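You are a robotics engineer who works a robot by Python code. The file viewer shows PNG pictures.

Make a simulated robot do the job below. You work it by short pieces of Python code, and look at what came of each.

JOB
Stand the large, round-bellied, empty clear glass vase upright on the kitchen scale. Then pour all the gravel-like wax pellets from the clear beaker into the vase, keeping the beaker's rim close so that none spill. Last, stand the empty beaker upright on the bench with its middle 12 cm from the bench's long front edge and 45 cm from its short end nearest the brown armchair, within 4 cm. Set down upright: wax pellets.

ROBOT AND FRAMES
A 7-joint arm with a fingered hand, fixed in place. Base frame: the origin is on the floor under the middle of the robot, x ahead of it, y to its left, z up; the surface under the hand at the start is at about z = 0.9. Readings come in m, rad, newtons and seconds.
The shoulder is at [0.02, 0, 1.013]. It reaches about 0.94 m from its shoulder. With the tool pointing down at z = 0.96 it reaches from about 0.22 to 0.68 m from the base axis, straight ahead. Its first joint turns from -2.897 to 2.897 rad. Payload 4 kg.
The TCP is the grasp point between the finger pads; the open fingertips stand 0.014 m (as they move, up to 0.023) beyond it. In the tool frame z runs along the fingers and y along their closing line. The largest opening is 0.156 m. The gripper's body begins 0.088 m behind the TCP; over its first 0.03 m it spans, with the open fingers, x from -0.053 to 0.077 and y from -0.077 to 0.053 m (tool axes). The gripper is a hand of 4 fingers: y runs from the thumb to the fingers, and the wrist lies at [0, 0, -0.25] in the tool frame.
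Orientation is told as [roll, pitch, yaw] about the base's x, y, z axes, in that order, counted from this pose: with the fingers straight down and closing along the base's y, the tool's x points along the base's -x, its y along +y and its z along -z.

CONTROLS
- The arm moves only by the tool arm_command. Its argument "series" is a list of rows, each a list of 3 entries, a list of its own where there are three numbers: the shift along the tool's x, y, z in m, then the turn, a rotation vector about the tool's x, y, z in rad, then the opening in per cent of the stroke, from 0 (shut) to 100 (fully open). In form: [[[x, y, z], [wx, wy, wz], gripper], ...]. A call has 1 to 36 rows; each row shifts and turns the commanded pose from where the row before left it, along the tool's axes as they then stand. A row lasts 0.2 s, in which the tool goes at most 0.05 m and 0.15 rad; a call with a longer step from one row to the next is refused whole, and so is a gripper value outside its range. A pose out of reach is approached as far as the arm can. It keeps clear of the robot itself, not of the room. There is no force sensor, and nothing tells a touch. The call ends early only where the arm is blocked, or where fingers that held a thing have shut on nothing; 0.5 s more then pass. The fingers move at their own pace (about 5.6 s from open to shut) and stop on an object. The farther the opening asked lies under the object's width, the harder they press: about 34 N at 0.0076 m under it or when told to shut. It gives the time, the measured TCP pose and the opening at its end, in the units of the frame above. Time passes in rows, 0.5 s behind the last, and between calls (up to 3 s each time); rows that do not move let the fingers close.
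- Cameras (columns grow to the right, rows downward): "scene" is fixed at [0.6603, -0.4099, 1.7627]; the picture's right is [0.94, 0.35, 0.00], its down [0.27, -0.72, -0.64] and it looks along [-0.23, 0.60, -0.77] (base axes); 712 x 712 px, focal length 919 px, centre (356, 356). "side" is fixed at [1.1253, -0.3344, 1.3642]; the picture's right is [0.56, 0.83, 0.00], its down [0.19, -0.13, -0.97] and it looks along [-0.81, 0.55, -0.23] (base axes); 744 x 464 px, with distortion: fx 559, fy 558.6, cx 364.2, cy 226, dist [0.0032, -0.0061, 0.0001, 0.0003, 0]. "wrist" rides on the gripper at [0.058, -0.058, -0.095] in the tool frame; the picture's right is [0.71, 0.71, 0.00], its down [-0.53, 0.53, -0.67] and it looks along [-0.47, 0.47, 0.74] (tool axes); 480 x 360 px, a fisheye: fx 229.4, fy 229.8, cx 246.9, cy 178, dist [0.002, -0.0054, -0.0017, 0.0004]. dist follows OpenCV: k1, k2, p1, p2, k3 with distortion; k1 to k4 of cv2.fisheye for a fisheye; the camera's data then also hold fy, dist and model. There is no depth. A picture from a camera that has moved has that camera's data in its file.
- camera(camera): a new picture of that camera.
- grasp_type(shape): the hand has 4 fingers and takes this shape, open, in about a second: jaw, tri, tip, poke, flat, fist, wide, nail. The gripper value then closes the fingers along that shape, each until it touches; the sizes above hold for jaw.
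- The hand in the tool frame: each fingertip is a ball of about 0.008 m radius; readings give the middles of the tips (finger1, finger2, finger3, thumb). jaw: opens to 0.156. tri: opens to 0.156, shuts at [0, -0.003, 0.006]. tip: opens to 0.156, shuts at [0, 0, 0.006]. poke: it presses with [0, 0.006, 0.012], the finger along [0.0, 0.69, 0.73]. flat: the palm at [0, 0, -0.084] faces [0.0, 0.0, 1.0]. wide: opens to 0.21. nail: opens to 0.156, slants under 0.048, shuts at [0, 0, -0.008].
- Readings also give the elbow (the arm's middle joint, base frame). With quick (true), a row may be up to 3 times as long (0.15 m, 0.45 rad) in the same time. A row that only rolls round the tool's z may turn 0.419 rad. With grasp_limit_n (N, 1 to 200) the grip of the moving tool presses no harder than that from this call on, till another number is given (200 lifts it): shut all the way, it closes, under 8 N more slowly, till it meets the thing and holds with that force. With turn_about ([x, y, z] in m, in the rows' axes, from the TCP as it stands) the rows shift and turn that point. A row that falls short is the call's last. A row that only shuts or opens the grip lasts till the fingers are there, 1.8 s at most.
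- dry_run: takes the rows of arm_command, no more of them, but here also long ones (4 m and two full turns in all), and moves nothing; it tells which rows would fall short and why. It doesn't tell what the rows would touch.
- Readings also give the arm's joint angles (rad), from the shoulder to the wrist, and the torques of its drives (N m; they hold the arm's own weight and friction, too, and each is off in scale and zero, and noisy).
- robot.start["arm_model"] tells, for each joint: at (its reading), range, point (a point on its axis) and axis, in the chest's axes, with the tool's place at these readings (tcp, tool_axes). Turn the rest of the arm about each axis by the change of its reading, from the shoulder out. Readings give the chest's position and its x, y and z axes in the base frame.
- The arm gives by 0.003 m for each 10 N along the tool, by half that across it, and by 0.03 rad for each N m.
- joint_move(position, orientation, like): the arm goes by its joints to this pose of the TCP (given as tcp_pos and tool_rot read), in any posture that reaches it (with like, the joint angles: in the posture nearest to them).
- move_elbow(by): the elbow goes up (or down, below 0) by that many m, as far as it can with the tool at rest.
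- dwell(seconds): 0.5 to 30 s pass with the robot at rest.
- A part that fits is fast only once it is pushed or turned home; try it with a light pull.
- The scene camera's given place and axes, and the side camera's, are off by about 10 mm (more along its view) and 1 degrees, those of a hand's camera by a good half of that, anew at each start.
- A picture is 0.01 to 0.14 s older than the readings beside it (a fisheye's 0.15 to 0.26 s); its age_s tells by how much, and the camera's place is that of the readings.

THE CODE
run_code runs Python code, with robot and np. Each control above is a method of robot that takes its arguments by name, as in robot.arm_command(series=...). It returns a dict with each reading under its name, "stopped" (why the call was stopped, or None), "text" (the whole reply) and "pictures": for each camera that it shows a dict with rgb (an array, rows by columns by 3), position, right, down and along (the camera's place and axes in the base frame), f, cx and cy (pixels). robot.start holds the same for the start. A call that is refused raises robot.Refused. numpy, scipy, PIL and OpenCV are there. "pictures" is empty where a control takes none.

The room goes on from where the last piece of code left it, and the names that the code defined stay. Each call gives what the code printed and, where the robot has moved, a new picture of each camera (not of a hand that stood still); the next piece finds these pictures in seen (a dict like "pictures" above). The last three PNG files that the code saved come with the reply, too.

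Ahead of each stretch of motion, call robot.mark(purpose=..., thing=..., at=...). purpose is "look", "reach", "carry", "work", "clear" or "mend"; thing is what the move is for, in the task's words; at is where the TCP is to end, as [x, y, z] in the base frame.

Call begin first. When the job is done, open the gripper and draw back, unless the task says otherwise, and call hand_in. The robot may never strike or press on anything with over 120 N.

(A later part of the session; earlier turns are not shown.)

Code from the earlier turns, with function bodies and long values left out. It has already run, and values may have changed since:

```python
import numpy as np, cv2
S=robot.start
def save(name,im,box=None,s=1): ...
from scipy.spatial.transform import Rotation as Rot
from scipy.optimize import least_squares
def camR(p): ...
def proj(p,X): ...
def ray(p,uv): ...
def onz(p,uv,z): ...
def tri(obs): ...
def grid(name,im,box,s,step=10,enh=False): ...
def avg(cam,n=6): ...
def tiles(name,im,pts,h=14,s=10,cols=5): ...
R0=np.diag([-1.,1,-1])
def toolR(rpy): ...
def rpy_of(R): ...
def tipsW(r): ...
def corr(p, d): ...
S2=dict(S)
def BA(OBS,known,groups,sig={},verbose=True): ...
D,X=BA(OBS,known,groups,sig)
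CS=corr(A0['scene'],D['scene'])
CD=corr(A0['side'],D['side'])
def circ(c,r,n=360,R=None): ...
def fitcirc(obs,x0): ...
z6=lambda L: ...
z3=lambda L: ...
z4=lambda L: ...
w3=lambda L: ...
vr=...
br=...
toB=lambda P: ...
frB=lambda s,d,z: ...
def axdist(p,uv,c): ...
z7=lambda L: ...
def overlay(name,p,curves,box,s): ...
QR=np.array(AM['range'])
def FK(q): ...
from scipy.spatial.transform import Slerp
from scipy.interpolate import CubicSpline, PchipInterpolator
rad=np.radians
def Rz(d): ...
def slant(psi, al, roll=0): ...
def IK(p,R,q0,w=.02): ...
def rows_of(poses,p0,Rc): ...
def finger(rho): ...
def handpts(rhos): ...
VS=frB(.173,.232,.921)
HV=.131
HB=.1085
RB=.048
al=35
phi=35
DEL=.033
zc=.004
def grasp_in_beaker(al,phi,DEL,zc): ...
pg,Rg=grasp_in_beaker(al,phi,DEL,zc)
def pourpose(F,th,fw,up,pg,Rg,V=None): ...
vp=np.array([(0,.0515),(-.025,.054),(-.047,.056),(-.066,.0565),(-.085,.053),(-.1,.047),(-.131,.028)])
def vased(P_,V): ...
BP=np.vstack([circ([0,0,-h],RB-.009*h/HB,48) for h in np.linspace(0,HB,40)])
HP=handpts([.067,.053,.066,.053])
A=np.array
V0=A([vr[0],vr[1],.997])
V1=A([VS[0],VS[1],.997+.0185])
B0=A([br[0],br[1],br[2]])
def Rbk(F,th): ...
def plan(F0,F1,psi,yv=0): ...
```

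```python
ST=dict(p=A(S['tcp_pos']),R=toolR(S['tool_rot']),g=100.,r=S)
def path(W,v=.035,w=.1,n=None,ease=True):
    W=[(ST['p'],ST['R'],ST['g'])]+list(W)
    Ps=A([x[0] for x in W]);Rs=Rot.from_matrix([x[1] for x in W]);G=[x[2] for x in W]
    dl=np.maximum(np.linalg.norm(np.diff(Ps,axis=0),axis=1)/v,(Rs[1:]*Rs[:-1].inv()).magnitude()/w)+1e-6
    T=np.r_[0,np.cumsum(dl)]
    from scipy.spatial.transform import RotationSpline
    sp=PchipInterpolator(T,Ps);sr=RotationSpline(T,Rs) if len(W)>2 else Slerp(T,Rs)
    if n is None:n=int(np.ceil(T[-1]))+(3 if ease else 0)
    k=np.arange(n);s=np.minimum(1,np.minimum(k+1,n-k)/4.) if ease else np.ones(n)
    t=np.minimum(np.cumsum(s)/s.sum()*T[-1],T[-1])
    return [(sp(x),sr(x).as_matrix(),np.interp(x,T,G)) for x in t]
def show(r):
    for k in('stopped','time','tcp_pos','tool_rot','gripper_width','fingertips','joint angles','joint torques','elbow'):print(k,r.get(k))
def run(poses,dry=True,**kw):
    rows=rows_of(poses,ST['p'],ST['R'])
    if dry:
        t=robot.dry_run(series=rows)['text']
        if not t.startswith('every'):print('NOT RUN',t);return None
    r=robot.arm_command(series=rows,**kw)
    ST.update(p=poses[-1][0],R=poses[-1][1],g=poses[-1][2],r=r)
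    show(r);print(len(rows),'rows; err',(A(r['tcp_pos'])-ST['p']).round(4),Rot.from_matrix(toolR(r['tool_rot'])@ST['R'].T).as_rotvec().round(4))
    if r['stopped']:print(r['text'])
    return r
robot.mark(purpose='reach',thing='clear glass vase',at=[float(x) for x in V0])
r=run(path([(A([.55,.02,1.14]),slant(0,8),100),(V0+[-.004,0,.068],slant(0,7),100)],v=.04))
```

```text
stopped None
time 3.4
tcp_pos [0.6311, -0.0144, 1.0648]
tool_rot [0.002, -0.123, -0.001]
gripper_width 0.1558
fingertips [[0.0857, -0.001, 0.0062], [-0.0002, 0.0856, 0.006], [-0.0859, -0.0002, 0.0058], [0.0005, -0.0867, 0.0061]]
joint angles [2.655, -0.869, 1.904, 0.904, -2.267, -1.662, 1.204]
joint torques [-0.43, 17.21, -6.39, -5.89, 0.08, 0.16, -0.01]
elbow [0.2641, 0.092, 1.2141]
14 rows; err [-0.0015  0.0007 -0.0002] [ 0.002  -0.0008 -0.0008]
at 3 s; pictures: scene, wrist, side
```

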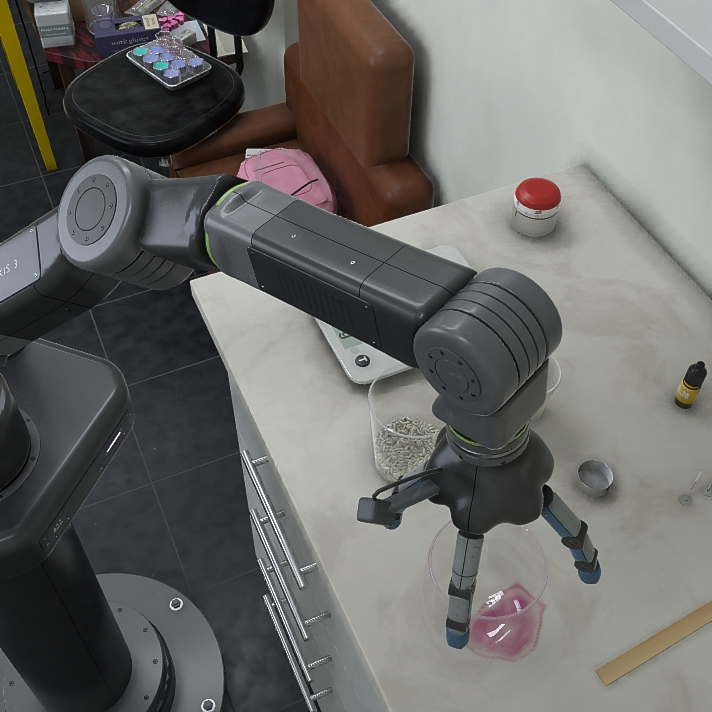

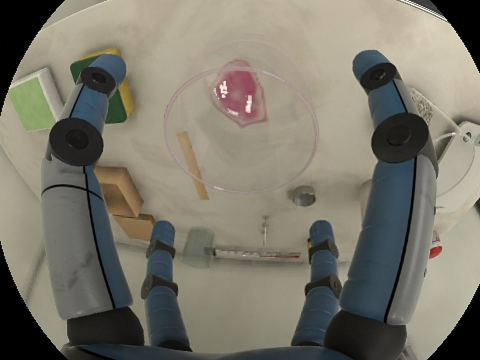

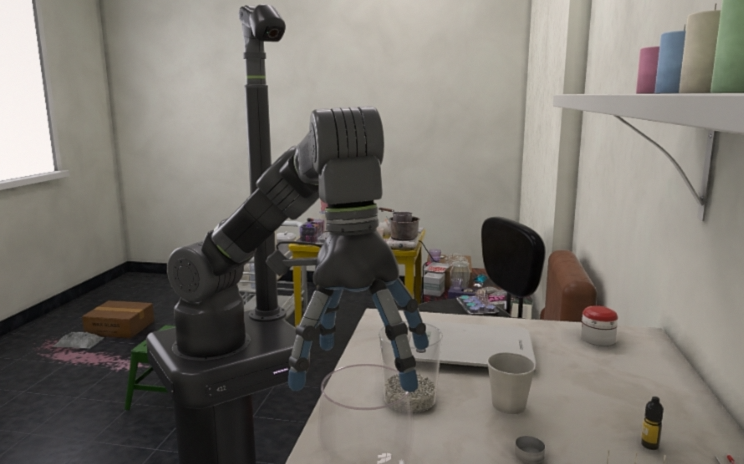

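```python
P1=dict(seen);r1=dict(r);r1['fingertips']=S2['fingertips'];k1=tipsW(r1)
CW1=corr(P1['wrist'],D['wrist'])
overlay('a.png',CW1,[circ(vr[:3],vr[3],40)],(120,10,360,270),5)
s1={n:tuple(proj(CS,k1[n])[0]) for n in k1};d1={n:tuple(proj(CD,k1[n])[0]) for n in k1}
tiles('b.png',P1['scene']['rgb'],s1,cols=4);tiles('c.png',P1['side']['rgb'],d1,cols=4)
```

```text
at 3 s; pictures: a.png, b.png, c.png
```

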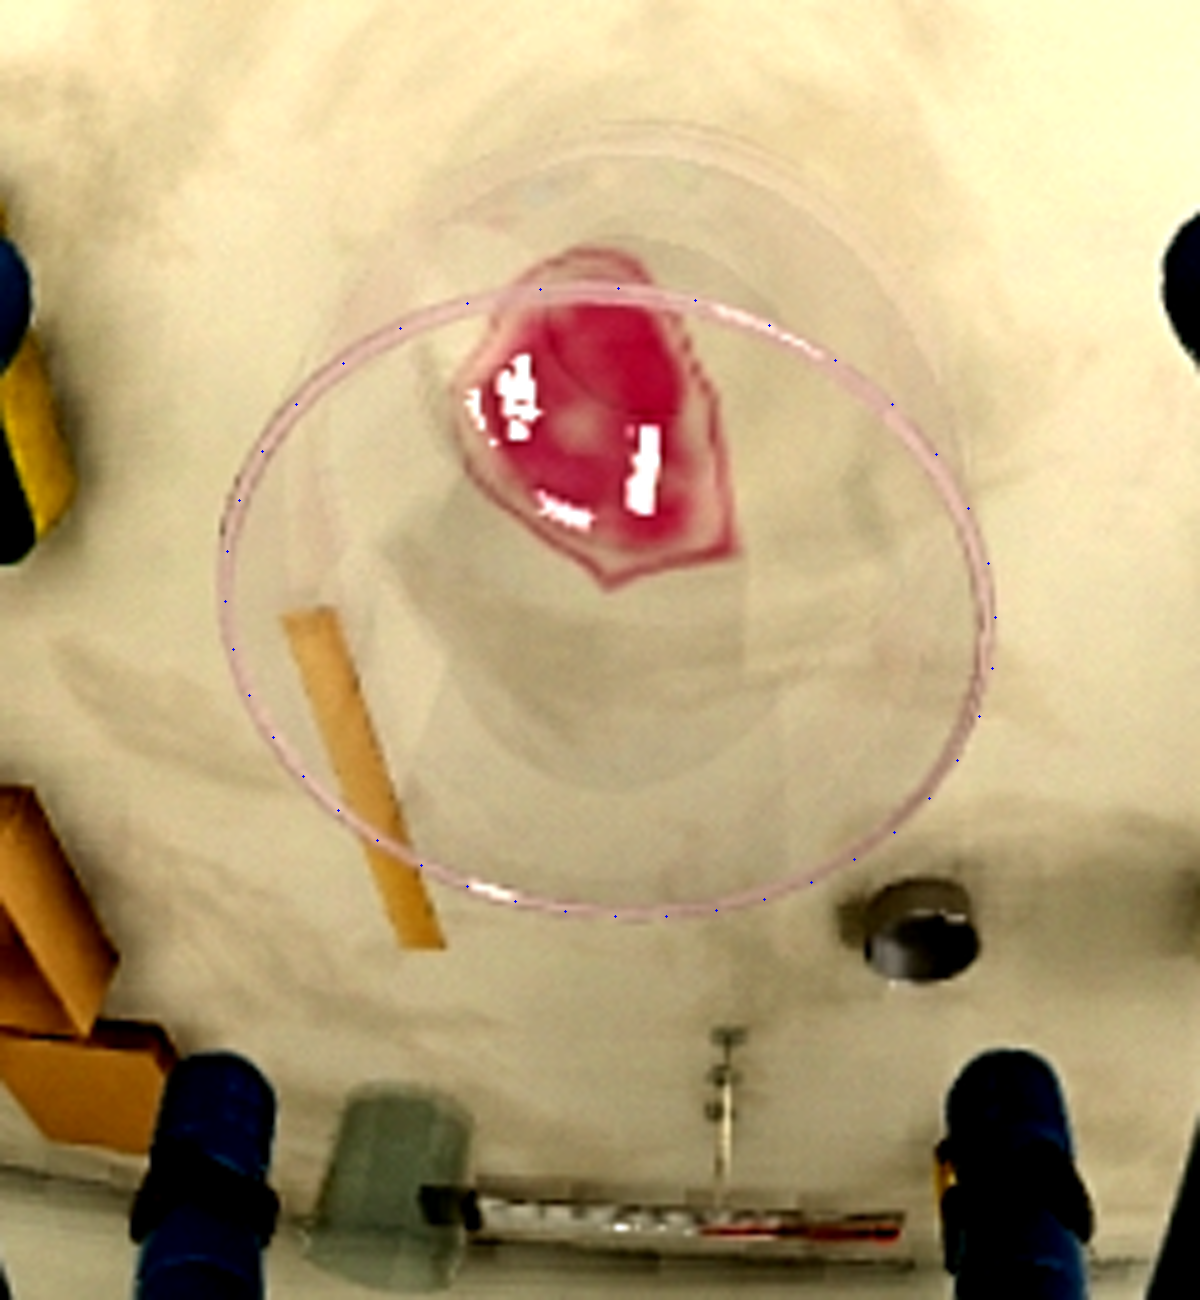

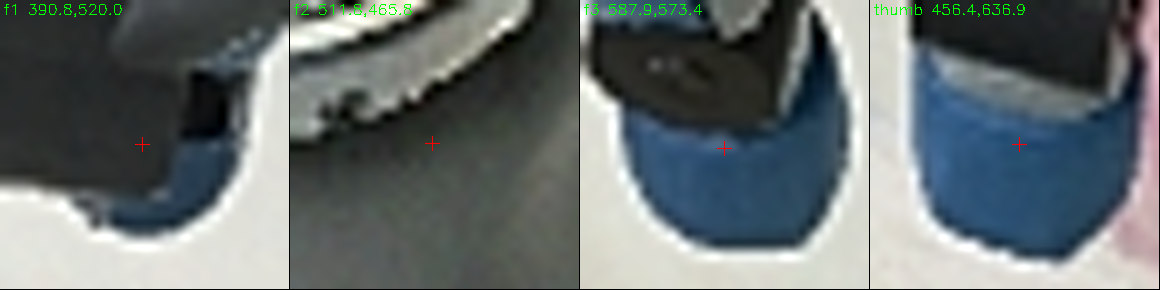

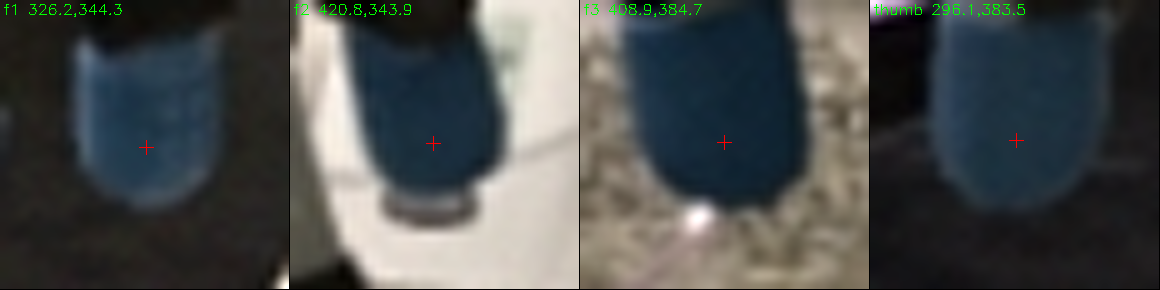

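```python
V0=A([.6378,-.0158,.997])
ps=path([(V0,R0,86)],v=.02)
ps+=[(V0,R0,62)]*2
r=run(ps,grasp_limit_n=18)
```

```text
stopped None
time 6.3
tcp_pos [0.6374, -0.0138, 0.9967]
tool_rot [0.001, 0.002, -0.002]
gripper_width 0.1008
fingertips [[0.0593, -0.0014, 0.0062], [-0.0003, 0.0582, 0.0051], [-0.0577, 0.0, 0.0065], [-0.0003, -0.0588, 0.0061]]
joint angles [2.726, -0.991, 1.969, 0.843, -2.251, -1.693, 1.22]
joint torques [0.76, 18.12, -6.38, -5.42, -0.12, 0.07, 0.05]
elbow [0.2914, 0.0812, 1.181]
9 rows; err [-0.0004  0.002  -0.0003] [ 0.001  0.002 -0.002]
at 6 s; pictures: scene, wrist, side
```

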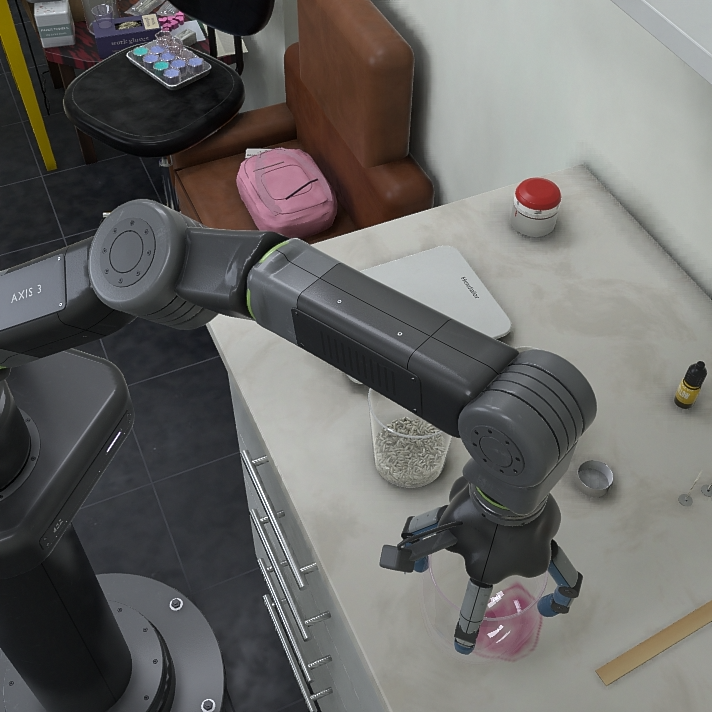

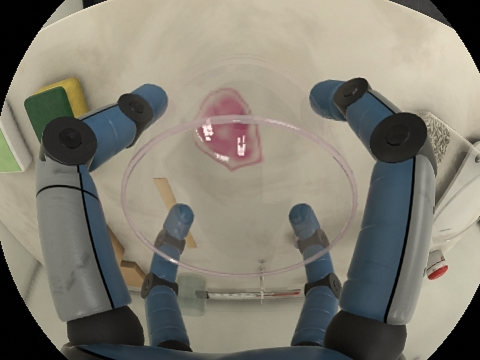

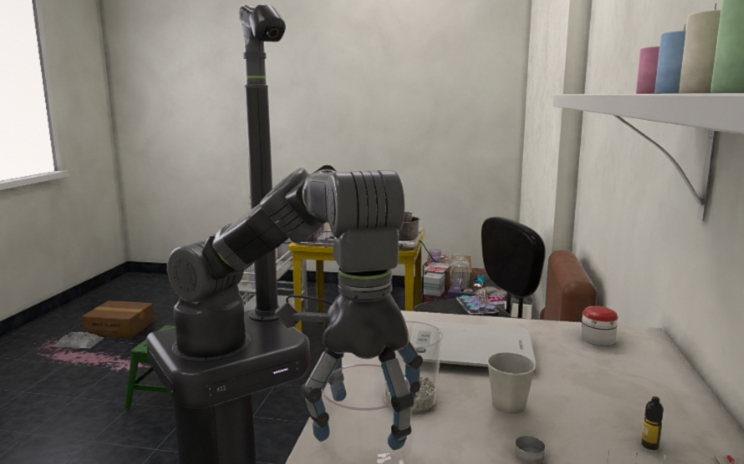

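```python
P2=dict(seen);r2=dict(r);k2=tipsW(r2)
print(robot.camera(camera='side')['text'])
CW2=corr(P2['wrist'],D['wrist'])
overlay('a.png',CW2,[circ(vr[:3],vr[3],40),circ([*vr[:2],.991],.0555,80),A(list(k2.values()))],(60,20,420,300),4)
q=dict(CD);q['rgb']=P2['side']['rgb']
overlay('b.png',q,[circ(vr[:3],vr[3],40),circ([*vr[:2],.991],.0555,80),A(list(k2.values()))],(290,320,440,464),7)
q=dict(CS);q['rgb']=P2['scene']['rgb']
overlay('c.png',q,[circ(vr[:3],vr[3],40),circ([*vr[:2],.991],.0555,80),A(list(k2.values()))],(380,490,600,680),5)
```

```text
taken
at 6 s; pictures: a.png, b.png, c.png
```

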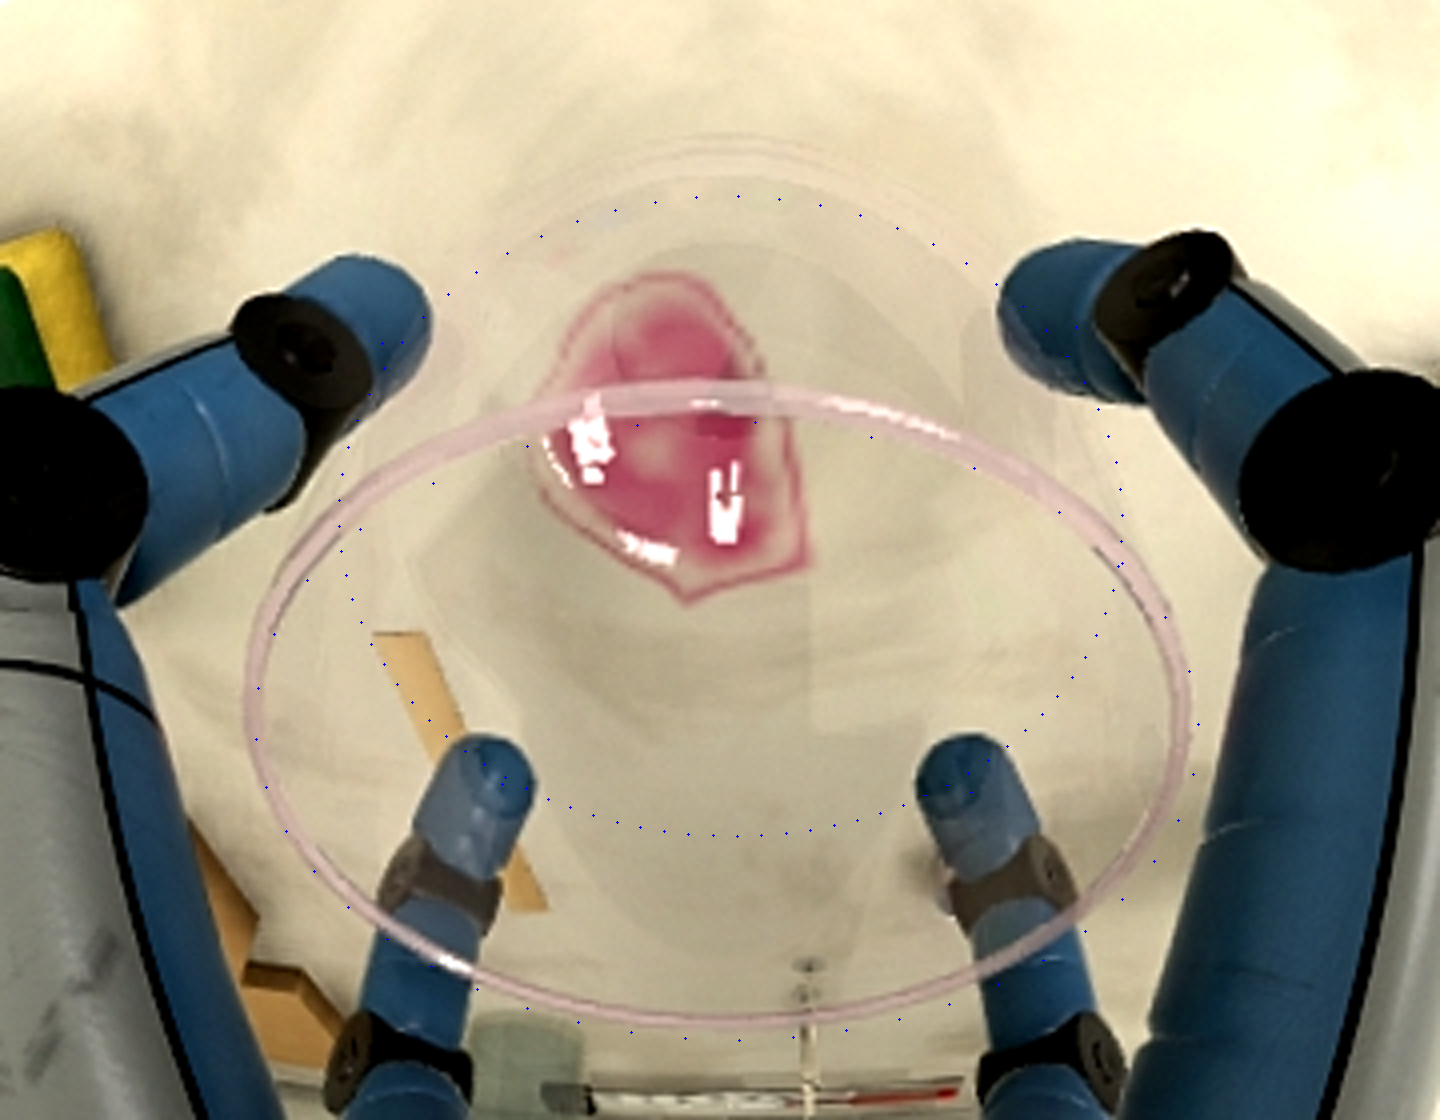

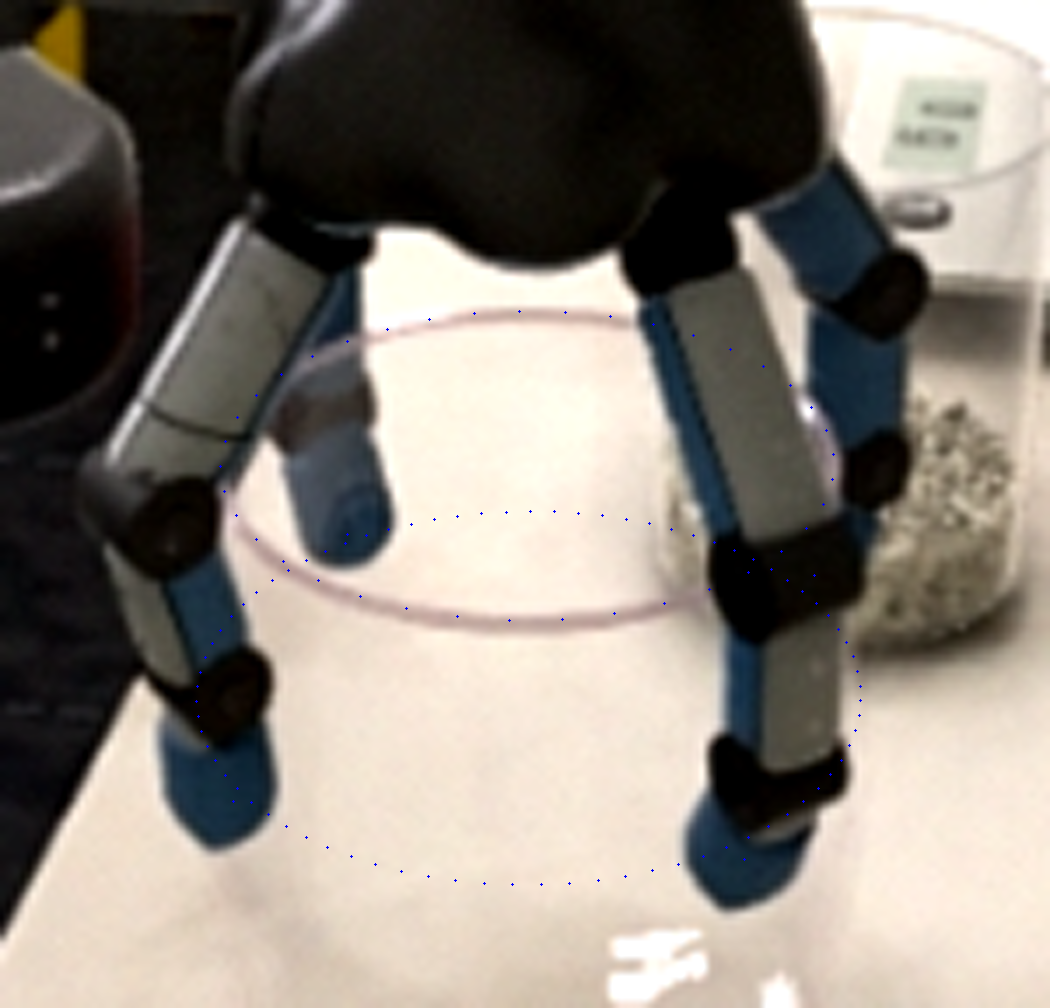

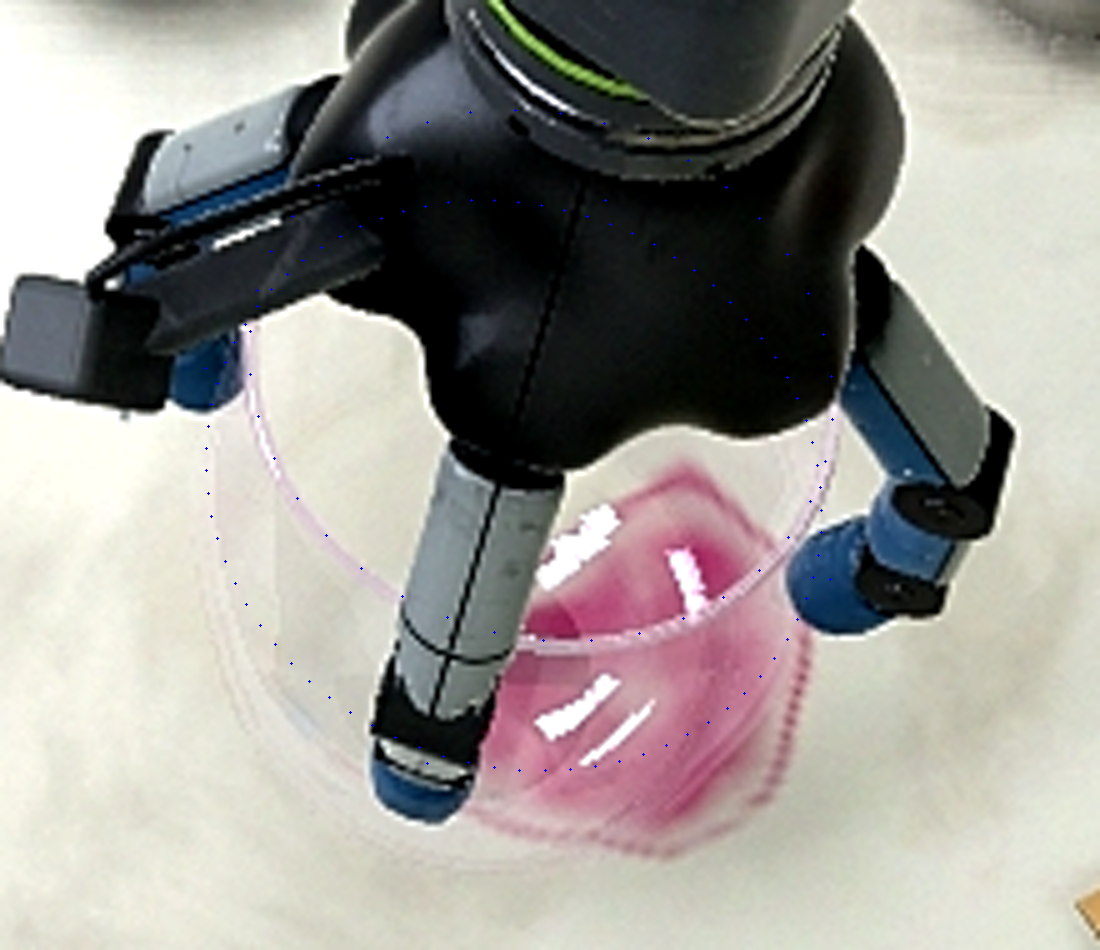

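```python
V1=A([VS[0],VS[1],.997+.0185])
robot.mark(purpose='carry',thing='clear glass vase',at=[float(x) for x in V1])
ST['g']=55
r=run(path([(V0+[-.003,0,.025],R0,55)],v=.012,n=5))
```

```text
stopped None
time 7.8
tcp_pos [0.6341, -0.0148, 1.0208]
tool_rot [0.001, 0.002, -0.002]
gripper_width 0.1009
fingertips [[0.0593, -0.0014, 0.0062], [-0.0003, 0.0582, 0.0051], [-0.0577, 0.0, 0.0065], [-0.0003, -0.0588, 0.0061]]
joint angles [2.751, -0.979, 1.951, 0.778, -2.243, -1.752, 1.237]
joint torques [0.53, 19.13, -6.04, -6.13, 0.08, -0.08, 0.12]
elbow [0.291, 0.0734, 1.1831]
5 rows; err [-0.0007  0.001  -0.0012] [ 0.001  0.002 -0.002]
at 8 s; pictures: scene, wrist, side
```

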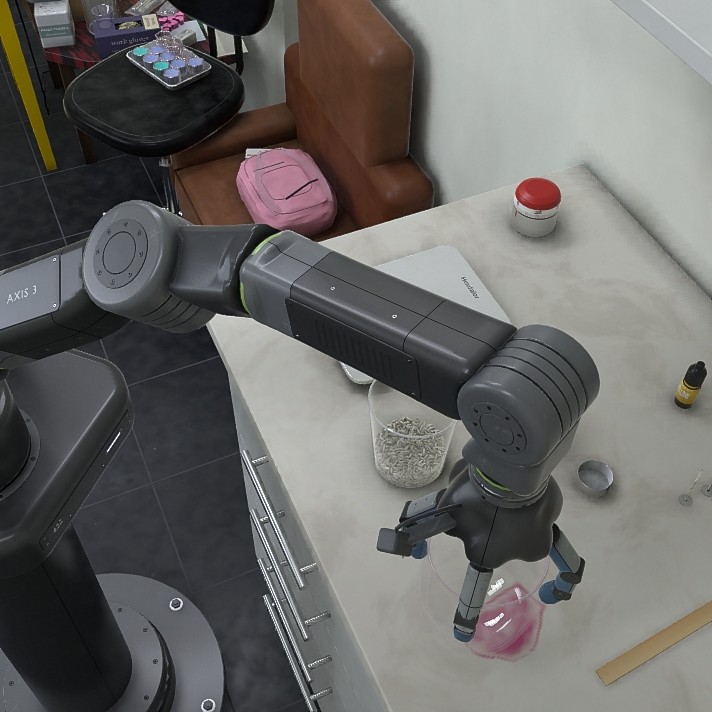

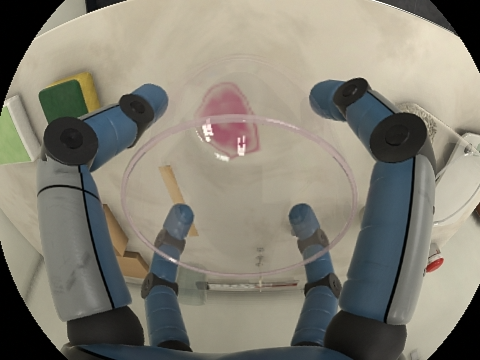

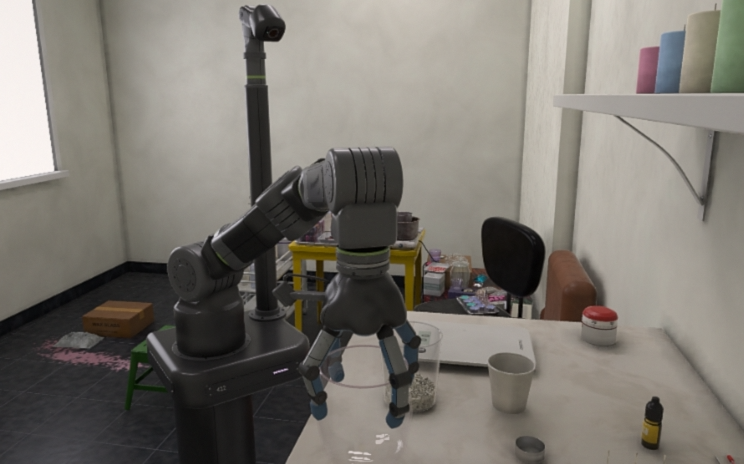

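```python
RV=Rz(25)@R0
ps=path([(A([.585,.03,1.118]),Rz(5)@R0,55),(A([.515,.15,1.148]),Rz(13)@R0,55),(A([.458,.315,1.10]),Rz(23)@R0,55),(V1+[0,0,.045],RV,55),(V1+[0,0,.008],RV,55)],v=.03)
print(A([p for p,_,_ in ps]).round(3))
r=run(ps)
```

```text
[[ 0.632 -0.014  1.03 ]
 [ 0.626 -0.011  1.046]
 [ 0.617 -0.004  1.068]
 [ 0.604  0.008  1.093]
 [ 0.592  0.022  1.112]
 [ 0.578  0.039  1.123]
 [ 0.563  0.06   1.132]
 [ 0.547  0.086  1.14 ]
 [ 0.532  0.114  1.145]
 [ 0.519  0.141  1.148]
 [ 0.507  0.168  1.147]
 [ 0.497  0.196  1.143]
 [ 0.486  0.225  1.137]
 [ 0.477  0.253  1.128]
 [ 0.469  0.28   1.118]
 [ 0.461  0.304  1.106]
 [ 0.454  0.327  1.091]
 [ 0.449  0.346  1.067]
 [ 0.449  0.347  1.047]
 [ 0.449  0.347  1.031]
 [ 0.449  0.347  1.024]]
stopped None
time 12.5
tcp_pos [0.4491, 0.3493, 1.0239]
tool_rot [0.003, -0.001, 0.439]
gripper_width 0.1008
fingertips [[0.0585, -0.0002, 0.0067], [-0.0003, 0.0582, 0.0051], [-0.0577, 0.0, 0.0065], [-0.0003, -0.0588, 0.0061]]
joint angles [1.782, -0.799, 1.888, 1.208, -2.389, -1.609, 1.398]
joint torques [-0.14, 15.48, -7.61, -6.98, 0.07, 0.06, 0.02]
elbow [0.1057, 0.228, 1.2321]
21 rows; err [0.0002 0.0021 0.0004] [0.0031 0.0004 0.0027]
at 12 s; pictures: scene, wrist, side
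```

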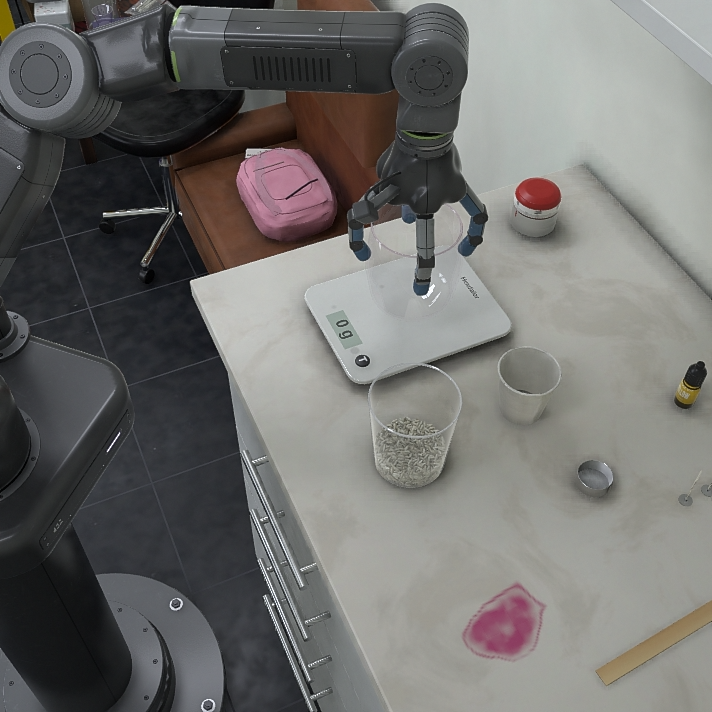

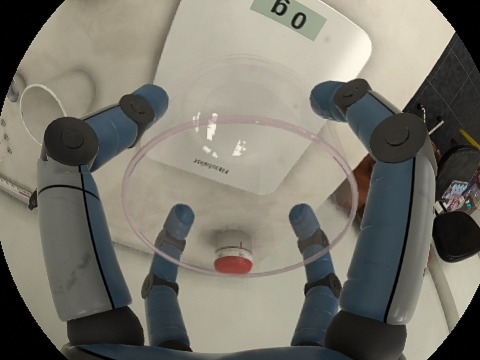

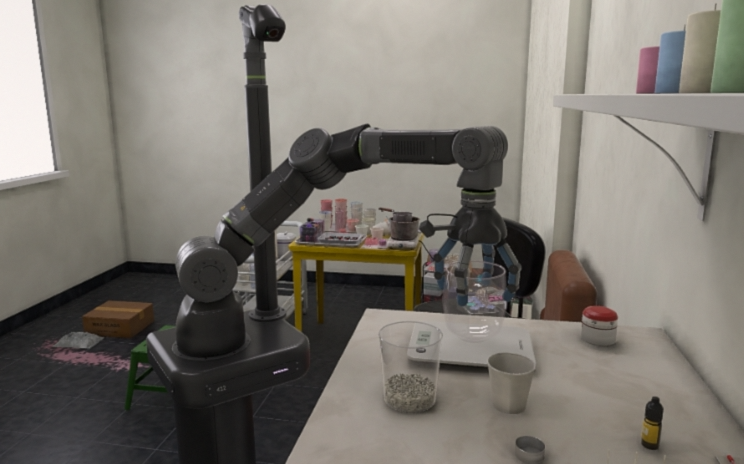

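```python
r=run(path([(V1+[0,0,-.001],RV,55)],n=4))
```

```text
stopped None
time 13.6
tcp_pos [0.4488, 0.3486, 1.0143]
tool_rot [0.003, -0.001, 0.439]
gripper_width 0.1008
fingertips [[0.0585, -0.0002, 0.0067], [-0.0003, 0.0582, 0.0051], [-0.0577, 0.0, 0.0065], [-0.0003, -0.0588, 0.0061]]
joint angles [1.77, -0.805, 1.885, 1.234, -2.384, -1.588, 1.391]
joint torques [-0.05, 15.46, -7.58, -7.18, 0.0, -0.01, 0.05]
elbow [0.1028, 0.2329, 1.2342]
4 rows; err [-0.0001  0.0014 -0.0002] [0.0031 0.0004 0.0027]
at 14 s; pictures: scene, wrist, side
```

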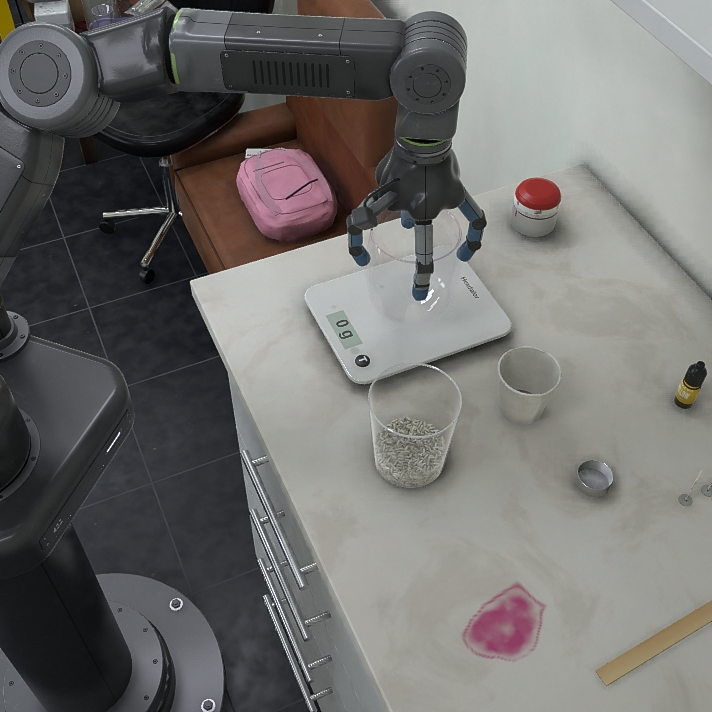

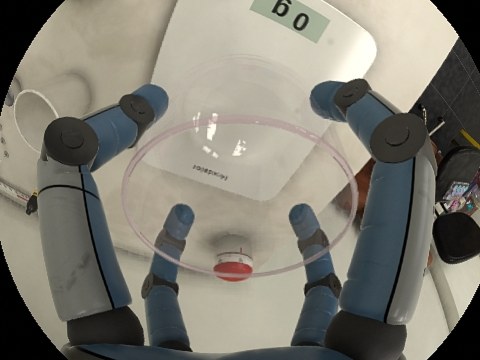

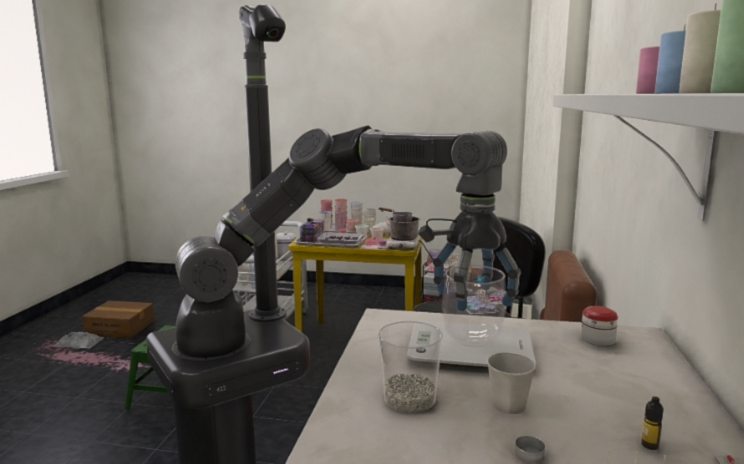

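```python
r=run(path([(V1+[0,0,-.0035],RV,55)],n=2))
```

```text
stopped None
time 14.2
tcp_pos [0.4487, 0.3486, 1.0139]
tool_rot [0.003, -0.001, 0.439]
gripper_width 0.1008
fingertips [[0.0585, -0.0002, 0.0067], [-0.0003, 0.0582, 0.0051], [-0.0577, 0.0, 0.0065], [-0.0003, -0.0588, 0.0061]]
joint angles [1.77, -0.805, 1.885, 1.234, -2.384, -1.588, 1.389]
joint torques [-0.09, 13.21, -6.7, -5.48, 0.02, 0.1, 0.03]
elbow [0.1028, 0.2329, 1.2342]
2 rows; err [-0.0002  0.0014  0.0019] [0.0031 0.0004 0.0027]
at 14 s; pictures: scene, wrist, side
```

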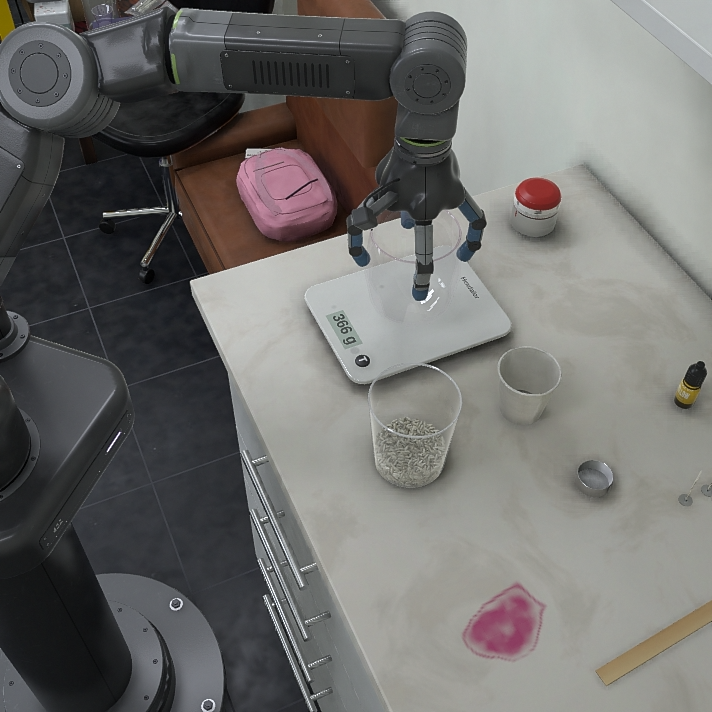

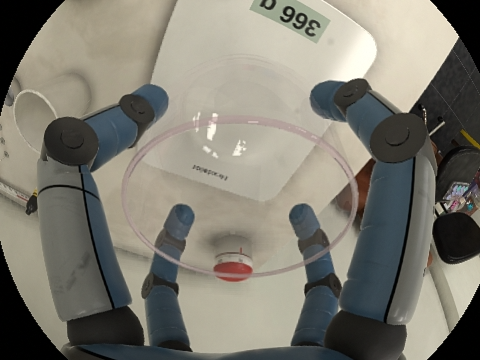

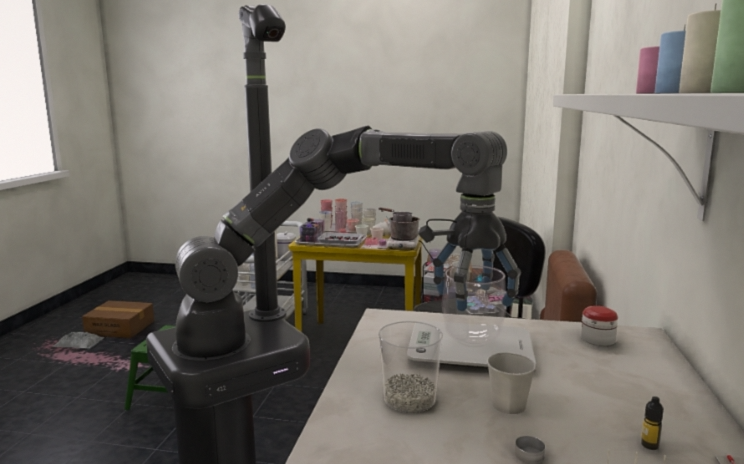

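```python
def toolcam(p,r):
    R=toolR(r['tool_rot']);q=dict(p);q['position']=R.T@(p['position']-A(r['tcp_pos']))
    for k in('right','down','along'):q[k]=R.T@p[k]
    return q
CT=toolcam(CW2,r2);print(CT['position'])
def onplane(p,uv,ax,val):
    d=ray(p,uv);return p['position']+d*(val-p['position'][ax])/d[ax]
for n,uv,ax,val in[('open th mid',(76,138),0,.009),('open th dist',(98,78),0,.0085),('th mid',(69,136),0,.009),('th dist',(135,107),0,.0085),('open f1 mid',(398,134),1,-.009),('open f1 dist',(376,74),1,-.0085),('f1 mid',(398,134),1,-.009),('f1 dist',(351,90),1,-.0085)]:
    print(n,onplane(CT,uv,ax,val).round(4))
w4=lambda L:[(60+u/4-.5,20+v/4-.5) for u,v in L]
print(fitcirc([(CW2,w4([(250,700),(1182,710),(700,395),(720,1020),(400,470),(1020,482),(450,963),(990,968)]))],vr))
```

```text
[ 0.05956448 -0.05670043 -0.09218144]
open th mid [ 0.009  -0.0719 -0.0476]
open th dist [ 0.0085 -0.0838 -0.0172]
th mid [ 0.009  -0.0739 -0.0486]
th dist [ 0.0085 -0.0643 -0.0179]
open f1 mid [ 0.0706 -0.009  -0.045 ]
open f1 dist [ 0.082  -0.0085 -0.0117]
f1 mid [ 0.0706 -0.009  -0.045 ]
f1 dist [ 0.0696 -0.0085 -0.01  ]
[ 0.6341 -0.0195  1.0337  0.0479] [ 0.1 -0.5 -0.4  0.9 -0.3  0.9 -0.1 -0.5]
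[ 0.63413649 -0.01948483  1.03371552  0.04789853]
at 14 s; pictures: none, as the robot has not moved
```

```python
def finger(rho,th=False):
    t=(.086-rho)/(.086-.0585)
    if th: return A([[.04,-.088],[.072+.002*min(t,1),-.048],[.0835-.019*t,-.018],[rho,.006]])
    return A([[.04,-.088],[.071,-.045],[.082-.0135*t,-.011],[rho,.006]])
def handpts(rhos):
    L=[]
    for k,((dx,dy),rho) in enumerate(zip([(1,0),(0,1),(-1,0),(0,-1)],rhos)):
        F=finger(rho,k==3)
        for i in range(3):
            for t in np.linspace(0,1,8):
                r_,z=F[i]*(1-t)+F[i+1]*t;L.append([dx*r_,dy*r_,z,[.011,.011,.009][i]])
    for z,r_ in[(-.094,.042),(-.11,.04),(-.13,.026),(-.16,.022),(-.19,.04),(-.22,.045),(-.25,.05)]:
        for t in np.linspace(0,6.28,24):L.append([r_*np.cos(t),r_*np.sin(t),z,.011])
    L.append([.064,-.064,-.104,.02])
    return np.array(L)
def grasp2(al,phi,e=.005,hook=.012):
    a_=rad(al);Dl=((RB-e)*np.sin(a_)+hook)/np.cos(a_)
    Rg=slant(90-phi,al);c=Rz(90-phi)@A([e,0,-Dl])
    ru=(RB-e)*np.cos(a_)+Dl*np.sin(a_)+.0045;rl=(.0475+e)/np.cos(a_)
    return c-.006*Rg[:,2],Rg,[rl,.05,ru,.05],Dl
for al_ in(30,35,40):
 for ph in(35,45,55):
  pg_,Rg_,rh,Dl=grasp2(al_,ph);HP=handpts(rh)
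  print(al_,ph,np.round(rh,4),round(Dl,4),'open low tip',round(HB-Dl-.082*np.sin(rad(al_))-.008,4))
  for fw in(-.025,-.012):
    out=[]
    for th in(70,80,90,100,110,120,130,140):
        for up in np.arange(.06,-.02,-.001):
            p,R,ob,Rb=pourpose(-60,th,fw,up,pg_,Rg_)
            dh=(vased(p+HP[:,:3]@R.T,VS+[0,0,HV])-HP[:,3]);db=vased(ob+BP[::3]@Rb.T,VS+[0,0,HV]).min()
            if min(dh.min(),db)<.005:break
        out.append(f"{up*1000:.0f}({'b' if db<dh.min() else int(dh.argmin())})")
    print('   ',fw,*out)
```

```text
30 35 [0.0606 0.05   0.0611 0.05  ] 0.0387 open low tip 0.0208
    -0.025 17(87) 14(86) 13(83) 13(81) 14(79) 16(110) 30(110) 42(110)
    -0.012 23(95) 16(94) 15(82) 15(81) 16(79) 17(79) 24(55) 36(110)
30 45 [0.0606 0.05   0.0611 0.05  ] 0.0387 open low tip 0.0208
    -0.025 13(b) 9(71) 7(70) 9(63) 11(63) 13(63) 24(110) 39(109)
    -0.012 16(b) 9(b) 7(71) 7(63) 11(55) 19(55) 26(55) 33(52)
30 55 [0.0606 0.05   0.0611 0.05  ] 0.0387 open low tip 0.0208
    -0.025 16(71) 15(71) 13(71) 12(71) 11(70) 12(63) 19(50) 35(109)
    -0.012 16(b) 10(71) 8(71) 7(71) 13(55) 20(55) 26(54) 34(52)
35 35 [0.0641 0.05   0.0654 0.05  ] 0.0448 open low tip 0.0087
    -0.025 13(b) 8(85) 6(84) 4(83) 3(63) 8(110) 20(110) 32(110)
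    -0.012 22(94) 15(87) 11(85) 9(83) 8(82) 10(55) 18(55) 26(55)
35 45 [0.0641 0.05   0.0654 0.05  ] 0.0448 open low tip 0.0087
    -0.025 13(b) 9(71) 8(71) 7(70) 7(63) 10(63) 13(109) 27(109)
    -0.012 16(b) 9(b) 7(71) 6(71) 6(63) 11(55) 19(55) 26(53)
35 55 [0.0641 0.05   0.0654 0.05  ] 0.0448 open low tip 0.0087
    -0.025 16(71) 15(71) 14(71) 13(71) 11(71) 10(70) 10(50) 22(109)
    -0.012 16(b) 10(71) 9(71) 7(71) 6(71) 10(55) 18(54) 26(52)
40 35 [0.0685 0.05   0.0707 0.05  ] 0.0517 open low tip -0.004
    -0.025 13(b) 8(b) 3(b) -1(b) -0(63) 3(63) 9(110) 20(109)
    -0.012 18(87) 12(87) 6(86) 2(85) -0(63) 3(63) 9(55) 18(55)
40 45 [0.0685 0.05   0.0707 0.05  ] 0.0517 open low tip -0.004
    -0.025 13(b) 9(71) 8(71) 7(71) 7(71) 6(70) 7(63) 15(109)
    -0.012 16(b) 9(b) 8(71) 6(71) 5(71) 5(71) 9(55) 17(53)
40 55 [0.0685 0.05   0.0707 0.05  ] 0.0517 open low tip -0.004
    -0.025 16(71) 15(71) 14(71) 13(71) 12(71) 11(71) 10(71) 12(50)
    -0.012 16(b) 10(71) 9(71) 8(71) 7(71) 5(71) 8(53) 17(53)
at 14 s; pictures: none, as the robot has not moved
```

```python
al=35;phi=40
pg,Rg,rh,Dl=grasp2(al,phi)
psi=20
B0=A([.5164,.1474,1.011])
Rb0=Rz(psi-(90-phi));pB=B0+Rb0@pg;RBg=Rb0@Rg;print(pB)
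VT=A([.4487,.3486,1.0508])
def beakd(P_,B):
    r_=np.linalg.norm(P_[:,:2]-B[:2],axis=1);z=P_[:,2]-B[2]
    zz=np.linspace(0,-HB,100);rr=RB+.009*zz/HB
    return np.min(np.hypot(r_[:,None]-rr,z[:,None]-zz),1)
p0=ST['p'].copy()
keep=dict(ST);ST['g']=82
ps=path([(p0+[0,0,.072],RV,92),(A([.465,.29,1.125]),slant(23,12),100),(A([.505,.175,1.10]),slant(21,30),100),(pB+[0,0,.065],RBg,100)],v=.03,w=.08)
ST.update(keep)
for p,R,g in ps:
    H=handpts([.008+.078*g/100]*4);Q=p+H[:,:3]@R.T
    print(p.round(3),round(g),(vased(Q,VT)-H[:,3]).min().round(3),(beakd(Q,B0)-H[:,3]).min().round(3))
H=handpts([.086]*4)
for dz in(.05,.03,.015,0):
    Q=pB+[0,0,dz]+H[:,:3]@RBg.T;print(dz,(beakd(Q,B0)-H[:,3]).min().round(3),(Q[:,2]-H[:,3]).min().round(4))
ok=all(min((vased(p+H[:,:3]@R.T,VT)-H[:,3]).min(),(beakd(p+H[:,:3]@R.T,B0)-H[:,3]).min())>.007 for p,R,g in ps)
print(ok)
if ok:
    robot.mark(purpose='clear',thing='clear glass vase',at=[float(x) for x in p0+[0,0,.072]])
    r=run([(p0,RV,82)]+ps[:4])
    if r and not r['stopped']:
        robot.mark(purpose='reach',thing='clear beaker',at=[float(x) for x in pB])
        r=run(ps[4:])
```

```text
[0.51786455 0.14793305 0.97115669]
[0.449 0.347 1.021] 83 0.007 0.082
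[0.449 0.347 1.038] 85 0.01 0.083
[0.449 0.347 1.06 ] 88 0.015 0.088
[0.449 0.347 1.084] 92 0.029 0.098
[0.452 0.335 1.104] 95 0.041 0.103
[0.459 0.31  1.12 ] 98 0.054 0.102
[0.467 0.284 1.125] 100 0.065 0.1
[0.476 0.256 1.123] 100 0.066 0.098
[0.486 0.225 1.117] 100 0.051 0.085
[0.496 0.197 1.11 ] 100 0.048 0.061
[0.505 0.176 1.101] 100 0.053 0.043
[0.511 0.162 1.083] 100 0.056 0.022
[0.515 0.154 1.061] 100 0.059 0.011
[0.517 0.149 1.045] 100 0.062 0.011
[0.518 0.148 1.036] 100 0.063 0.011
0.05 0.012 0.9579
0.03 0.014 0.9379
0.015 0.015 0.9229
0 0.011 0.9079
True
stopped None
time 17.0
tcp_pos [0.4486, 0.3487, 1.0842]
tool_rot [0.001, -0.003, 0.439]
gripper_width 0.1436
fingertips [[0.0788, -0.0001, 0.0072], [0.0004, 0.0801, 0.007], [-0.0792, 0.0005, 0.0068], [0.0001, -0.0799, 0.0056]]
joint angles [1.852, -0.775, 1.874, 1.026, -2.391, -1.761, 1.442]
joint torques [0.66, 15.24, -6.26, -6.54, 0.09, -0.04, 0.05]
elbow [0.1191, 0.2164, 1.2367]
5 rows; err [-0.0003  0.0015  0.0001] [ 0.0021 -0.0021  0.0027]
stopped None
time 19.7
tcp_pos [0.5168, 0.1495, 1.0352]
tool_rot [0.006, -0.611, 0.341]
gripper_width 0.1562
fingertips [[0.0858, 0.0, 0.0071], [-0.0007, 0.0855, 0.0069], [-0.0864, 0.0004, 0.0069], [-0.0004, -0.0859, 0.006]]
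joint angles [1.307, -0.4, 1.342, 1.993, -2.344, -0.745, 0.897]
joint torques [0.19, 2.84, -4.6, -9.03, 0.2, 0.37, 0.1]
elbow [0.024, 0.124, 1.3149]
11 rows; err [-0.0011  0.0016 -0.001 ] [ 0.0047  0.0015 -0.0046]
at 20 s; pictures: scene, wrist, side
```

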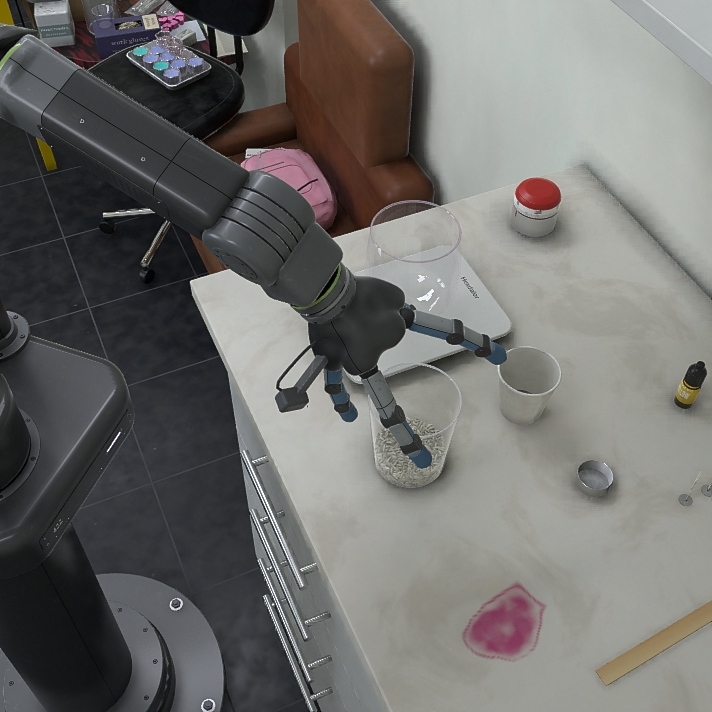

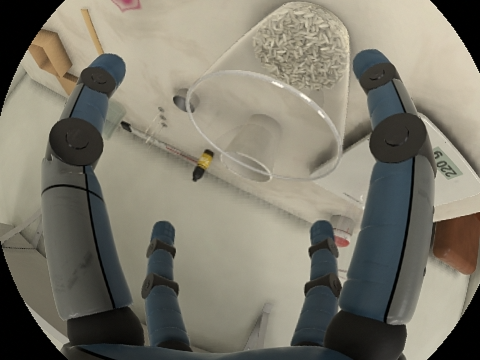

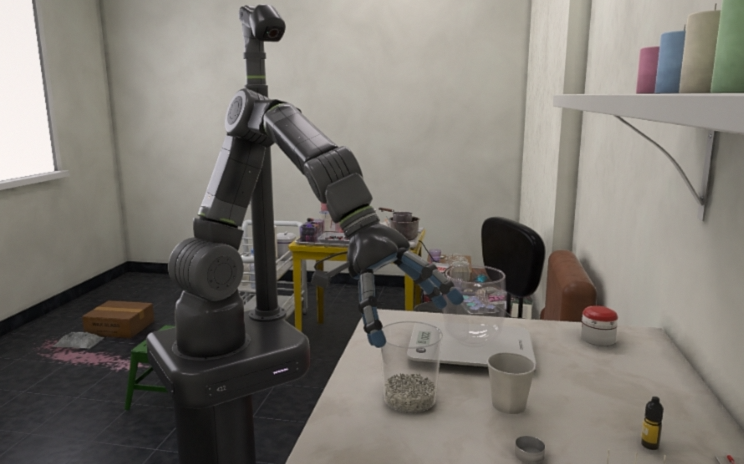

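```python
P3=dict(seen);r3=dict(r);CW3=corr(P3['wrist'],D['wrist'])
def cam(C,P,n):q=dict(C);q['rgb']=P[n]['rgb'];return q
overlay('a.png',CW3,[circ(B0,br[3],40),circ([*B0[:2],.903],.038,40)],(160,0,380,200),6)
overlay('b.png',cam(CS,P3,'scene'),[circ(VT,vr[3],40),A(list(tipsW(r3).values()))],(320,180,520,490),4)
overlay('c.png',cam(CD,P3,'side'),[circ(VT,vr[3],40),A(list(tipsW(r3).values()))],(350,240,530,420),6)
```

```text
at 20 s; pictures: a.png, b.png, c.png
```

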